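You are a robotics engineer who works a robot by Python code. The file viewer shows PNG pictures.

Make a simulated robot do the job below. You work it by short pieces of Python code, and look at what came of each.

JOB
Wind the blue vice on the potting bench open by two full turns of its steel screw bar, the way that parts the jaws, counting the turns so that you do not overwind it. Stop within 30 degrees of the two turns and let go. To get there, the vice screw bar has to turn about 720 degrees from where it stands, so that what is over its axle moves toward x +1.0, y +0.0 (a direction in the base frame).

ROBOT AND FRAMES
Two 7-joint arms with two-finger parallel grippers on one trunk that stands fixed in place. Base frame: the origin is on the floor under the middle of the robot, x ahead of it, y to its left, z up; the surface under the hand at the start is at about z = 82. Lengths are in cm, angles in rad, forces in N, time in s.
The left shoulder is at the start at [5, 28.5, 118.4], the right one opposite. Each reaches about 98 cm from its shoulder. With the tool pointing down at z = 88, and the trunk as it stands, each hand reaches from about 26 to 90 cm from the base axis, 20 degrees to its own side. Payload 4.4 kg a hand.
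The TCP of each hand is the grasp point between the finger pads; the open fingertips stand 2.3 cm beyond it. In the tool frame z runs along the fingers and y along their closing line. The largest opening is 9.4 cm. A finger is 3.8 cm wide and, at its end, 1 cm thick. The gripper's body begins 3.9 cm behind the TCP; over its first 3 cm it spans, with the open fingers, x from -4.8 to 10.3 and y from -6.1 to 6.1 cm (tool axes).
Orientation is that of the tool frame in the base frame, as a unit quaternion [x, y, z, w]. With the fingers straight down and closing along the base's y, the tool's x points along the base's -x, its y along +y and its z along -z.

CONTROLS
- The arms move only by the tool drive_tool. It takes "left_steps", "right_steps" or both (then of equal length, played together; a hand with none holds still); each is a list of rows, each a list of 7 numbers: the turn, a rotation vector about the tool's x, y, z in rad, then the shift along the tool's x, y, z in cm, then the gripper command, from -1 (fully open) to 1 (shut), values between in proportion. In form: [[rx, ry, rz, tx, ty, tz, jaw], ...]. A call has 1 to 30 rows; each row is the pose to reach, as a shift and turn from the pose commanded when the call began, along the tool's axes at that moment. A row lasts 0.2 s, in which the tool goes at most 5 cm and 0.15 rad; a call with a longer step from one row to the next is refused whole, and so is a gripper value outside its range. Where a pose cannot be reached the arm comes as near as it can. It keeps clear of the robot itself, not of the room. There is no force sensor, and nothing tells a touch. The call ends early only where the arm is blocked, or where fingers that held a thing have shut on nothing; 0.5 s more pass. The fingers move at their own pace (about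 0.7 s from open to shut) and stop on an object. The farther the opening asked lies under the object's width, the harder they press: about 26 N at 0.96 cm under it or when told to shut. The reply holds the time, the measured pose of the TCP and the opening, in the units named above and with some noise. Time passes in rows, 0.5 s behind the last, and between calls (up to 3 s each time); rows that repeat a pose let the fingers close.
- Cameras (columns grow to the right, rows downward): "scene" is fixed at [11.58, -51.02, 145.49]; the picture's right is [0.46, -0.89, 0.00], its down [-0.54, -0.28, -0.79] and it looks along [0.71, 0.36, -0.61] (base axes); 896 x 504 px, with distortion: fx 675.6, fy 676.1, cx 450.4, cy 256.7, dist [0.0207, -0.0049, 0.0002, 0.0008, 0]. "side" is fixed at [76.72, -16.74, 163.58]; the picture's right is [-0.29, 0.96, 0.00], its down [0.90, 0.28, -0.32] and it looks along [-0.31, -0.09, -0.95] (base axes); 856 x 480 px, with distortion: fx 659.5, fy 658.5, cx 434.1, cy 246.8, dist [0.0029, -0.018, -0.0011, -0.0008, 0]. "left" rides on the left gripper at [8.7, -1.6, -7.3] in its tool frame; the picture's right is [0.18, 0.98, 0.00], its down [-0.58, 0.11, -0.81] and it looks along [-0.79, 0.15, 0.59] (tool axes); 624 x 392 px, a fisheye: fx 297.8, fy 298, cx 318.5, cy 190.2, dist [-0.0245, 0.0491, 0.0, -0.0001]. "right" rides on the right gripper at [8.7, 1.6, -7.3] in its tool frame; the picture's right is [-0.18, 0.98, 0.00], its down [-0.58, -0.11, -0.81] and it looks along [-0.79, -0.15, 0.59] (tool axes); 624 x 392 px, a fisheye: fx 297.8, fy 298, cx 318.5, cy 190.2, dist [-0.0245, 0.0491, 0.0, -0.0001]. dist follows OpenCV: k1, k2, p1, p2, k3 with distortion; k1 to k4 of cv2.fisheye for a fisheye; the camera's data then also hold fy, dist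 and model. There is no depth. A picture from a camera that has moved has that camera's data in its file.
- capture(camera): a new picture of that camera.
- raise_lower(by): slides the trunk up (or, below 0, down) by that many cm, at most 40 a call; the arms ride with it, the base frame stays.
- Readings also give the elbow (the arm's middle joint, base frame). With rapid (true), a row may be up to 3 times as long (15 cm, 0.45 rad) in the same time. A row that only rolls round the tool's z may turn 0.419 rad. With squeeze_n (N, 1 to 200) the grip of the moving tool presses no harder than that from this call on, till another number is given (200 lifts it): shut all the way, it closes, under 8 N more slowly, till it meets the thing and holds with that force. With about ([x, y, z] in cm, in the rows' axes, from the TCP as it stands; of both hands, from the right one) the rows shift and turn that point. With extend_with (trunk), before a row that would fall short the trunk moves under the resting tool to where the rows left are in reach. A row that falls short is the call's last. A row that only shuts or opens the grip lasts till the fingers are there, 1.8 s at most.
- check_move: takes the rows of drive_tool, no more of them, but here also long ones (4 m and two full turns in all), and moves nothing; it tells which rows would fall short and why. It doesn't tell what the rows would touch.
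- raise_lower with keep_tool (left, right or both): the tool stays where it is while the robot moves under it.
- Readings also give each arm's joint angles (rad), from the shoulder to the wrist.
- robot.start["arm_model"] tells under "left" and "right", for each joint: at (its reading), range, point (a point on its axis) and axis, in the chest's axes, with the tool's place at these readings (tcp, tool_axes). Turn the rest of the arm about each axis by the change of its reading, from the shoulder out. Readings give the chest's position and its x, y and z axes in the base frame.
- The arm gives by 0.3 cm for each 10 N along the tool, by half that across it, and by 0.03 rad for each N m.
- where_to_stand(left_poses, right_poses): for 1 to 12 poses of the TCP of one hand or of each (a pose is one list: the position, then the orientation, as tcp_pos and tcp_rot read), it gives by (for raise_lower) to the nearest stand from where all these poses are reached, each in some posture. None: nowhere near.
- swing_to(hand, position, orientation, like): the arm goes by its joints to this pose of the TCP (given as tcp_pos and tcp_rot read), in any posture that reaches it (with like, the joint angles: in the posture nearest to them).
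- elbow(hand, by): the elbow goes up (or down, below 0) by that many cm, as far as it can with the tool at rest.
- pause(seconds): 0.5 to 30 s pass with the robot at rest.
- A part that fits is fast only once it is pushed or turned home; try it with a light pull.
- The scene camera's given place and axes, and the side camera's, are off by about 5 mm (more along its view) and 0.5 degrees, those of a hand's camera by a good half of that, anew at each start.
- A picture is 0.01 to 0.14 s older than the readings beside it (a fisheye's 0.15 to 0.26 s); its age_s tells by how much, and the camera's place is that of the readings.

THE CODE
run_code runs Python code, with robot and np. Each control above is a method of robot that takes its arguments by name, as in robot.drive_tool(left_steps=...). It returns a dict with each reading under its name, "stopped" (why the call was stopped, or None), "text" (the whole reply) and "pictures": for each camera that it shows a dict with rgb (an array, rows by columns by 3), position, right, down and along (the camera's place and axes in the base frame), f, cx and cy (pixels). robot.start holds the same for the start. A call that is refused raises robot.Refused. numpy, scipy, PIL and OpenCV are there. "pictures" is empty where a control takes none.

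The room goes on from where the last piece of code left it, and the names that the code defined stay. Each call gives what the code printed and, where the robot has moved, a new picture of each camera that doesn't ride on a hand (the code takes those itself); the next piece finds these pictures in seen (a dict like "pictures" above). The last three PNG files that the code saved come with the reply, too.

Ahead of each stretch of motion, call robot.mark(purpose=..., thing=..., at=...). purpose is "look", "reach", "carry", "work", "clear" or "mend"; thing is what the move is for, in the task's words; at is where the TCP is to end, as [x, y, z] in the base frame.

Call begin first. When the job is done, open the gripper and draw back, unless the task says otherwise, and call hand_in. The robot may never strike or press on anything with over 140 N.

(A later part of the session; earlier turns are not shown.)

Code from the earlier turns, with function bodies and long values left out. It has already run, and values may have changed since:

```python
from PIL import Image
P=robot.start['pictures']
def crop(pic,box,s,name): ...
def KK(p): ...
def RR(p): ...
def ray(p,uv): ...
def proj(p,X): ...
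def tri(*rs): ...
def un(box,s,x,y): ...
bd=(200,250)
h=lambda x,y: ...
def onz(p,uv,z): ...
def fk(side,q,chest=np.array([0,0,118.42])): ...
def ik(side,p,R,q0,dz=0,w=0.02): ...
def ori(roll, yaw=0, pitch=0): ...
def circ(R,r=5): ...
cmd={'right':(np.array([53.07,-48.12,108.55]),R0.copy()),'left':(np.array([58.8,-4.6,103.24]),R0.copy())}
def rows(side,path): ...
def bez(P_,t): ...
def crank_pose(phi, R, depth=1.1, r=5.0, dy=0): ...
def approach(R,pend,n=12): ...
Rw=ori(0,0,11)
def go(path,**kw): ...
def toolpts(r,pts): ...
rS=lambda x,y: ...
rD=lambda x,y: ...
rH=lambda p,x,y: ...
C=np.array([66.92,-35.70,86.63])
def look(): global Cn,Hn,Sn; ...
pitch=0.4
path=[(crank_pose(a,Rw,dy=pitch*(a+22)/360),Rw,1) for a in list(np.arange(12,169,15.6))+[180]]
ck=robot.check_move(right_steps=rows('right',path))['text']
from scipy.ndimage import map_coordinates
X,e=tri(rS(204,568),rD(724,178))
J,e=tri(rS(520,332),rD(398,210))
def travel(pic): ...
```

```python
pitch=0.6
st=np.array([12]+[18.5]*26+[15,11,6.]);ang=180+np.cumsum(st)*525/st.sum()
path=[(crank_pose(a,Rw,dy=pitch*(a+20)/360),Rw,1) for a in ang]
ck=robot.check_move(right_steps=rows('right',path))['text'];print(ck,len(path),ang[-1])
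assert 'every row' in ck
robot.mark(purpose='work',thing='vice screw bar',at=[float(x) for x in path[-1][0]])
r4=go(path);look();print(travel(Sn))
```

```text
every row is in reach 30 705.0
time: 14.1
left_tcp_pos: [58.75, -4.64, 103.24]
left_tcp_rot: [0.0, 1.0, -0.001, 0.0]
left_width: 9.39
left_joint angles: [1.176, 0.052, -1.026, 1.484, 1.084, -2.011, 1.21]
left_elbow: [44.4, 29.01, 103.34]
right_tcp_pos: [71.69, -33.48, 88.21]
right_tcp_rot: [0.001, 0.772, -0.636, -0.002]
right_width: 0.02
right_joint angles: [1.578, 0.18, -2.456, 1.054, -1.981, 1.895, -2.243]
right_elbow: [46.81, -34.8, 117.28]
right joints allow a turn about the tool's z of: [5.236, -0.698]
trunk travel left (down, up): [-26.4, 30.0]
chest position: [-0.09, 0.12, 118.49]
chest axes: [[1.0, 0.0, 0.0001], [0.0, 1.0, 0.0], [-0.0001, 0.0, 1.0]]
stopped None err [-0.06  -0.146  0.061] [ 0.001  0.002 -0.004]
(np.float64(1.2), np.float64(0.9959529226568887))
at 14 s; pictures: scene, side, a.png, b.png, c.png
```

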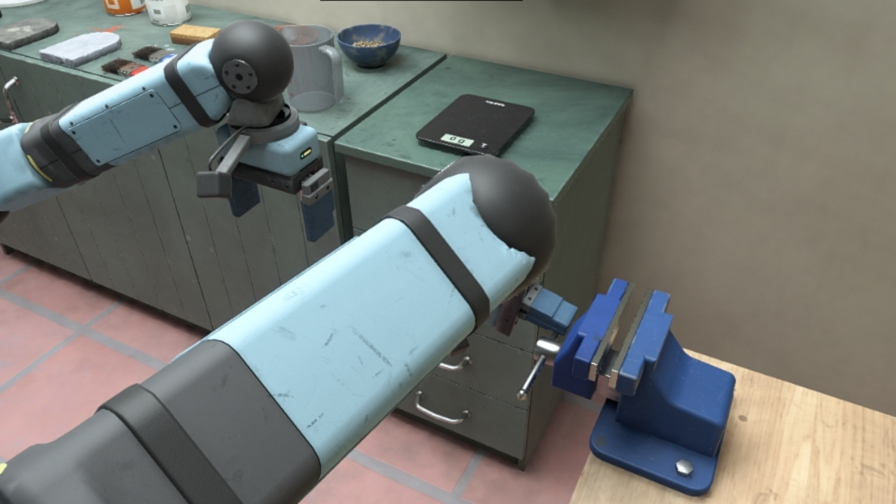

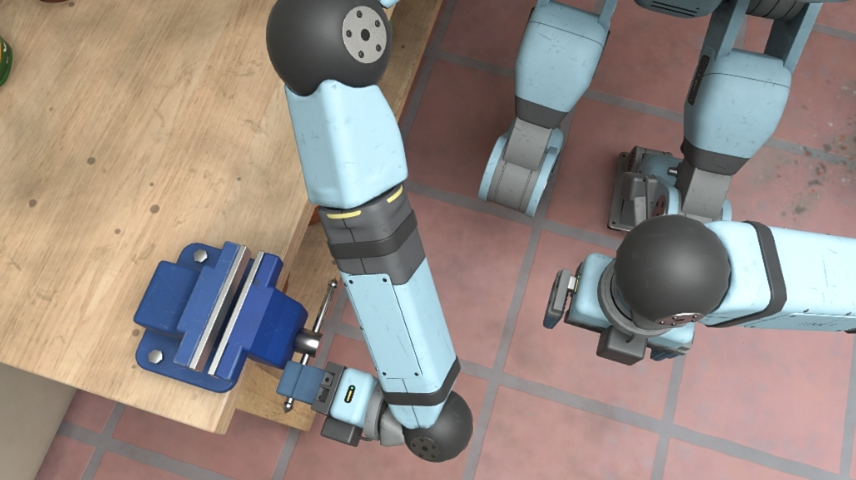

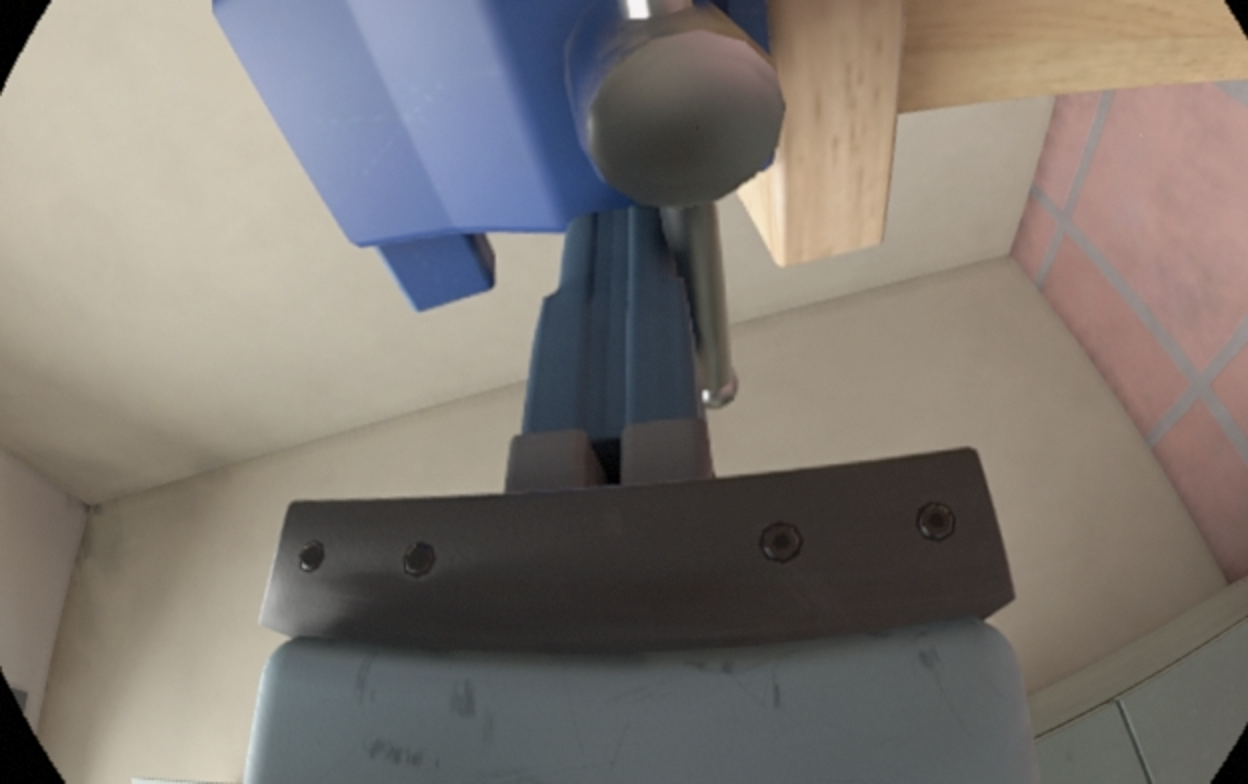

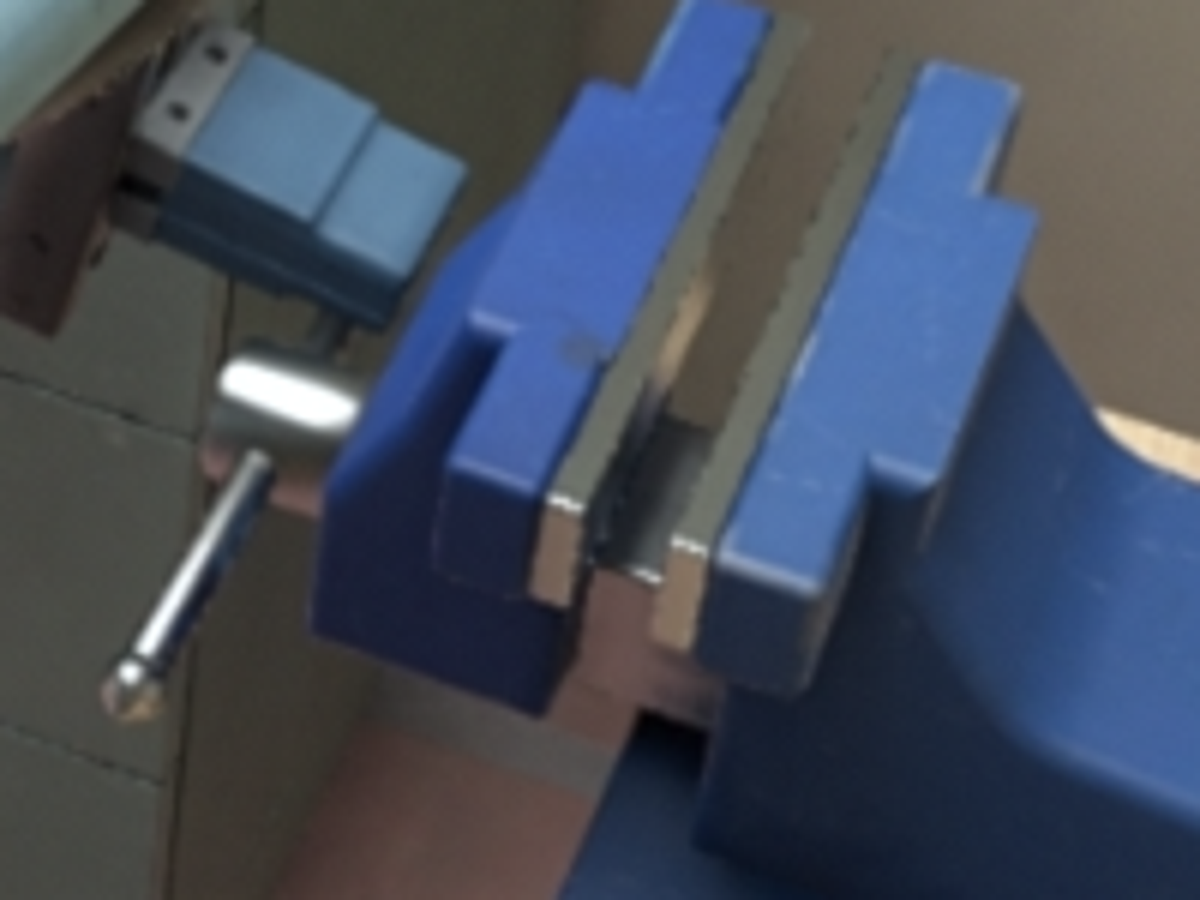

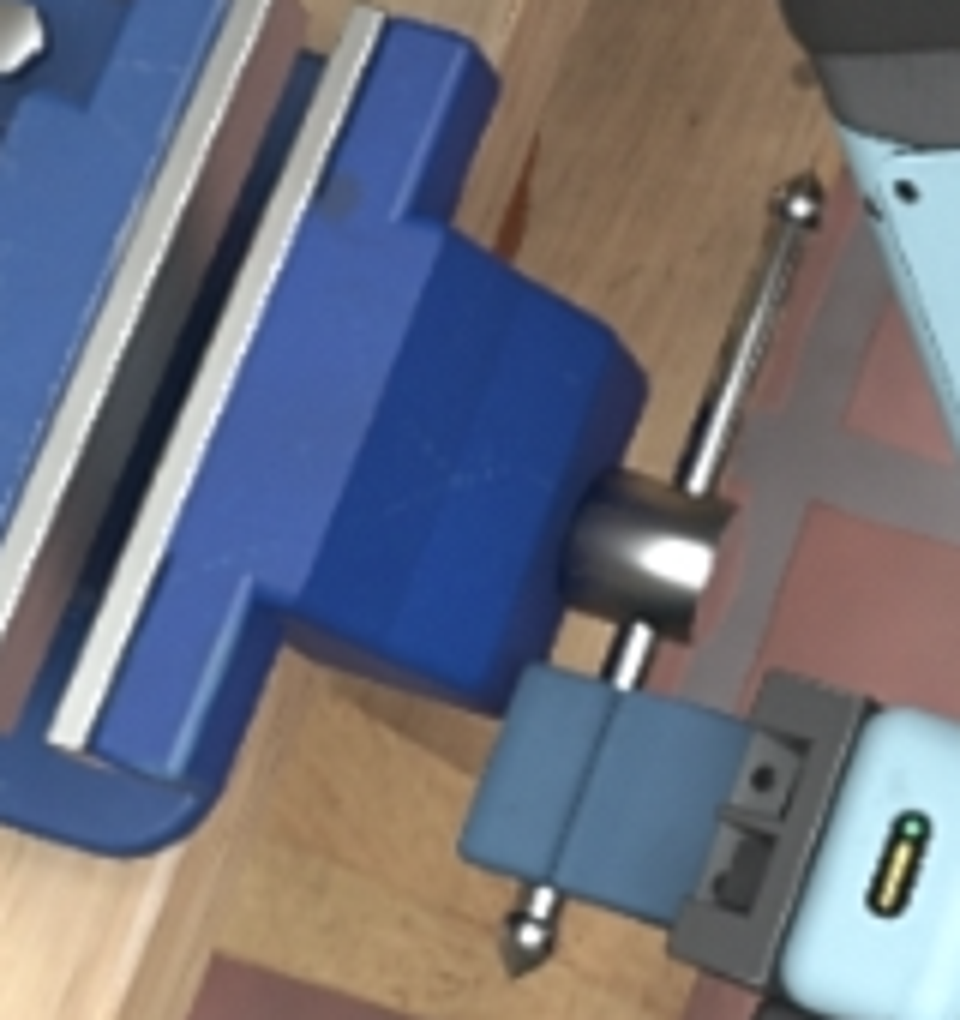

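```python
X,e=tri(rS(131,690),rD(798,204));print(X,e,720+np.degrees(np.arctan2(X[2]-C[2],C[0]-X[0])))
p0=cmd['right'][0];pe=np.array([72,-31,101.])
ts=[.1,.26,.46,.68,.87,1];js=[1,1,.45,-.1,-.6,-1]
path=[(bez([p0,p0+[0,2.5,4],pe],t),ori(0,0,11+19*t*t),j) for t,j in zip(ts,js)]
ck=robot.check_move(right_steps=rows('right',path))['text'];print(ck)
assert 'every row' in ck
robot.mark(purpose='clear',thing='vice screw bar',at=[float(x) for x in pe])
r5=go(path);look();print(travel(Sn))
```

```text
[ 59.269 -34.518  86.552] [0.07, 0.07] 719.4124073867856
every row is in reach
time: 15.9
left_tcp_pos: [58.78, -4.65, 103.22]
left_tcp_rot: [0.0, 1.0, -0.001, 0.0]
left_width: 9.39
left_joint angles: [1.176, 0.052, -1.026, 1.484, 1.084, -2.011, 1.21]
left_elbow: [44.4, 29.01, 103.34]
right_tcp_pos: [72.01, -31.08, 100.87]
right_tcp_rot: [0.002, 0.866, -0.501, -0.001]
right_width: 9.41
right_joint angles: [1.815, 0.311, -2.272, 1.257, -1.831, 1.859, -2.311]
right_elbow: [44.55, -39.84, 127.12]
right joints allow a turn about the tool's z of: [5.236, -0.698]
trunk travel left (down, up): [-26.4, 30.0]
chest position: [-0.05, 0.12, 118.49]
chest axes: [[1.0, -0.0001, -0.0003], [0.0001, 1.0, 0.0], [0.0003, 0.0, 1.0]]
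stopped None err [ 0.01 -0.08 -0.13] [-0.002 -0.    -0.004]
(np.float64(1.2), np.float64(0.9901077301645017))
at 16 s; pictures: scene, side, a.png, b.png, c.png
```

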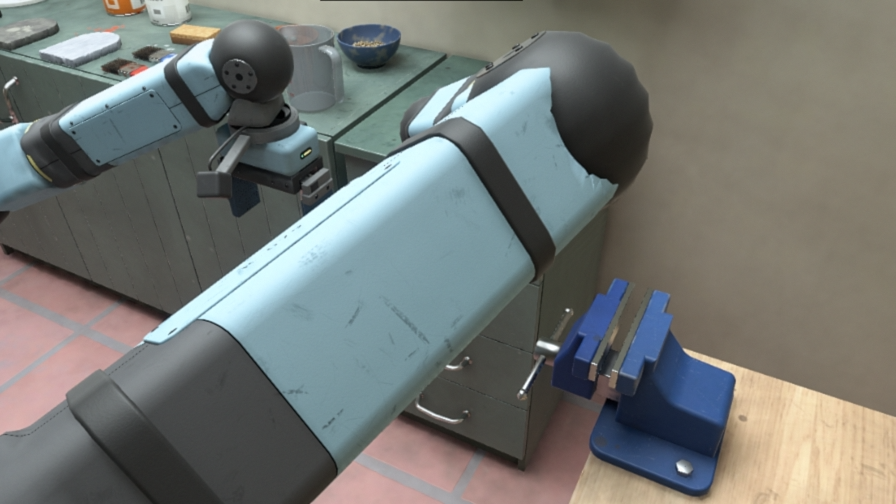

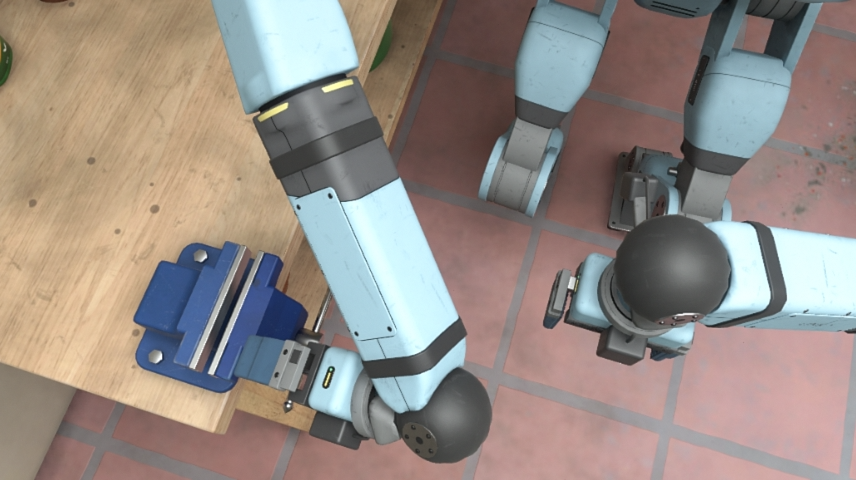

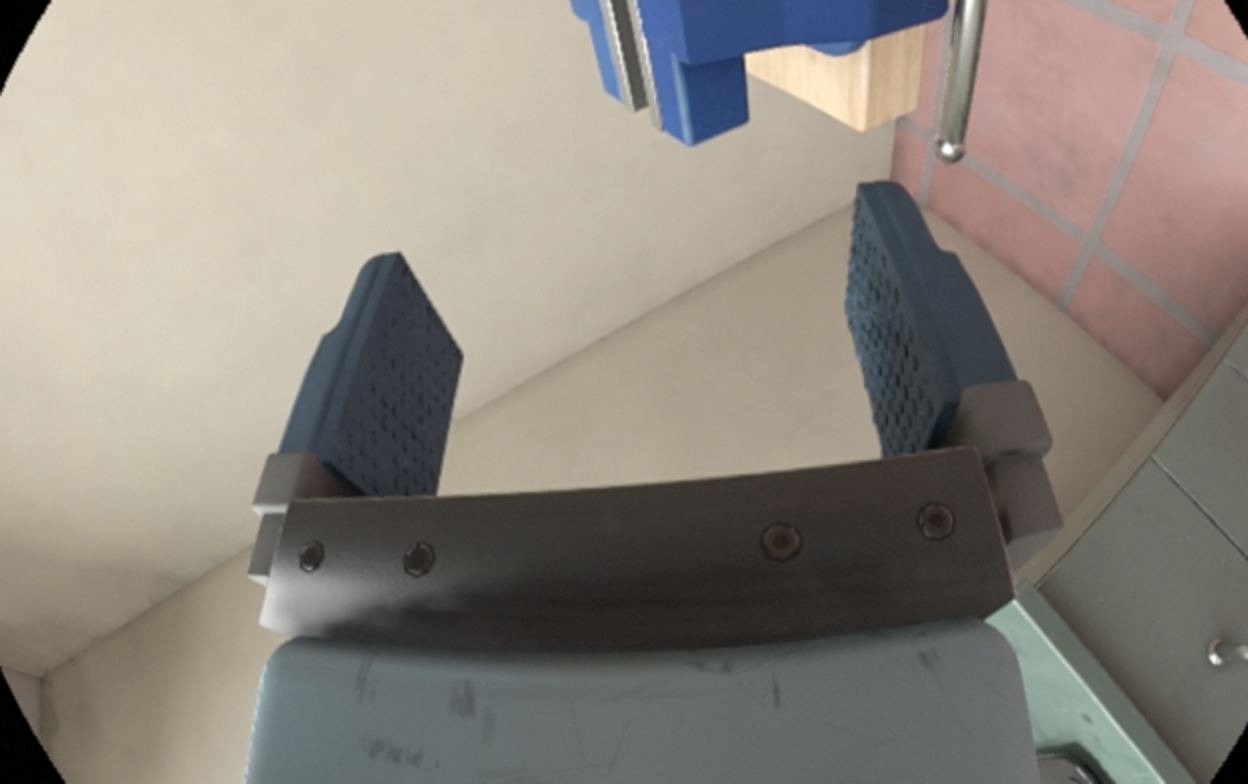

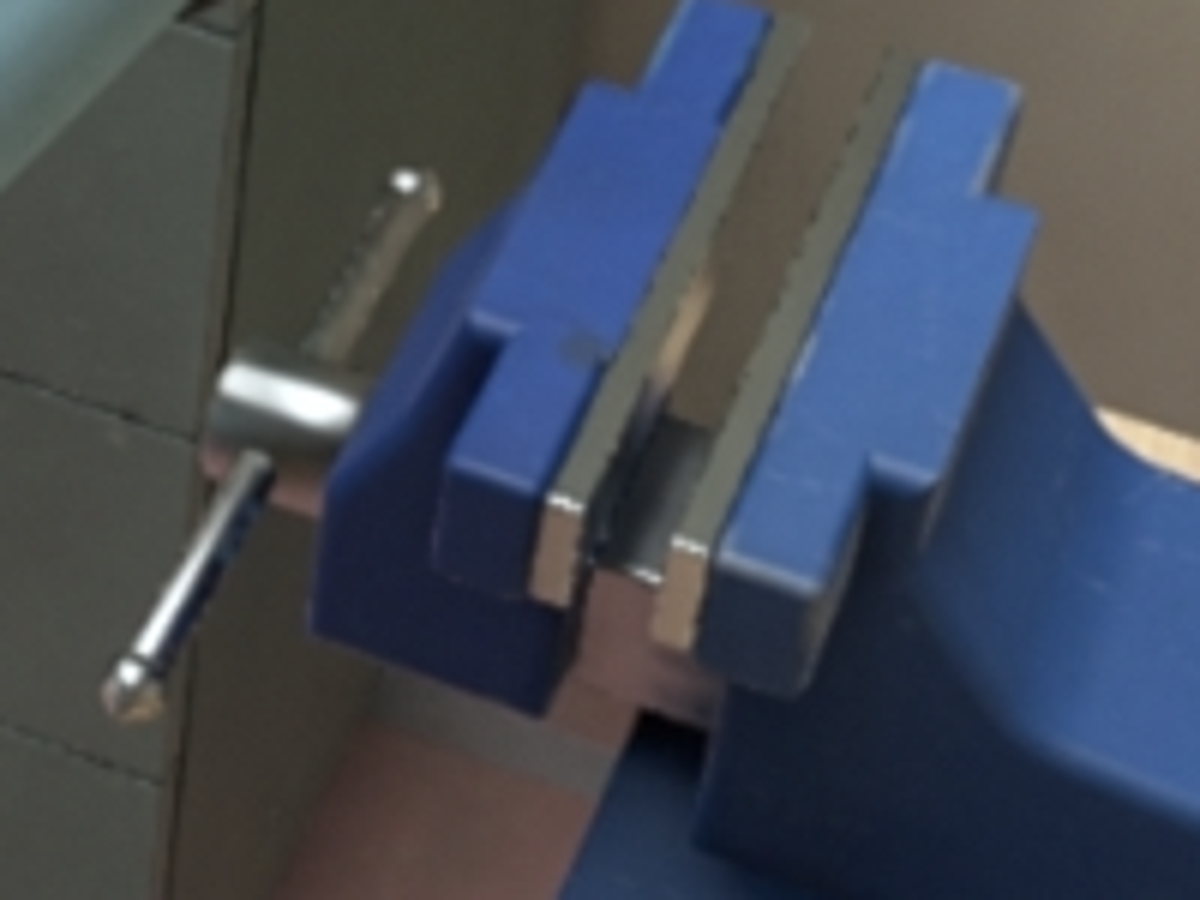

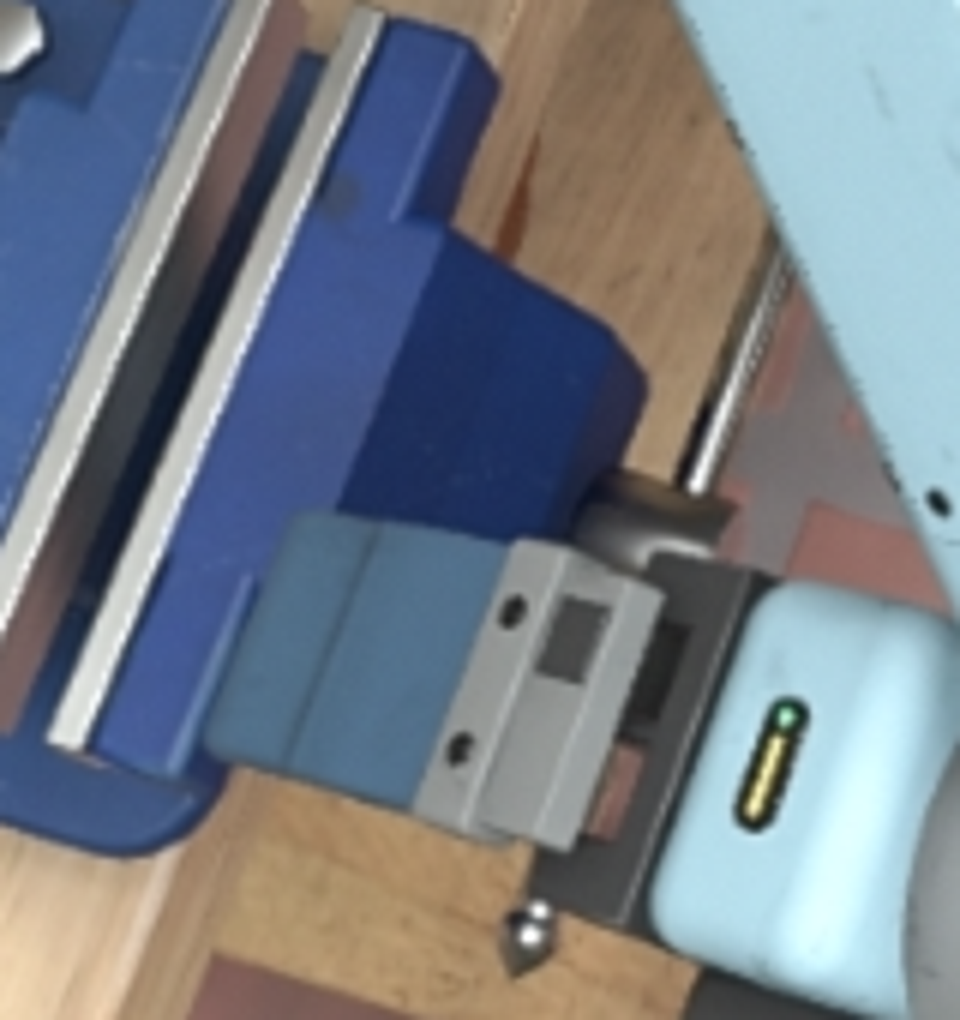

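Request:
hand_in()

```text
Handed in.
```

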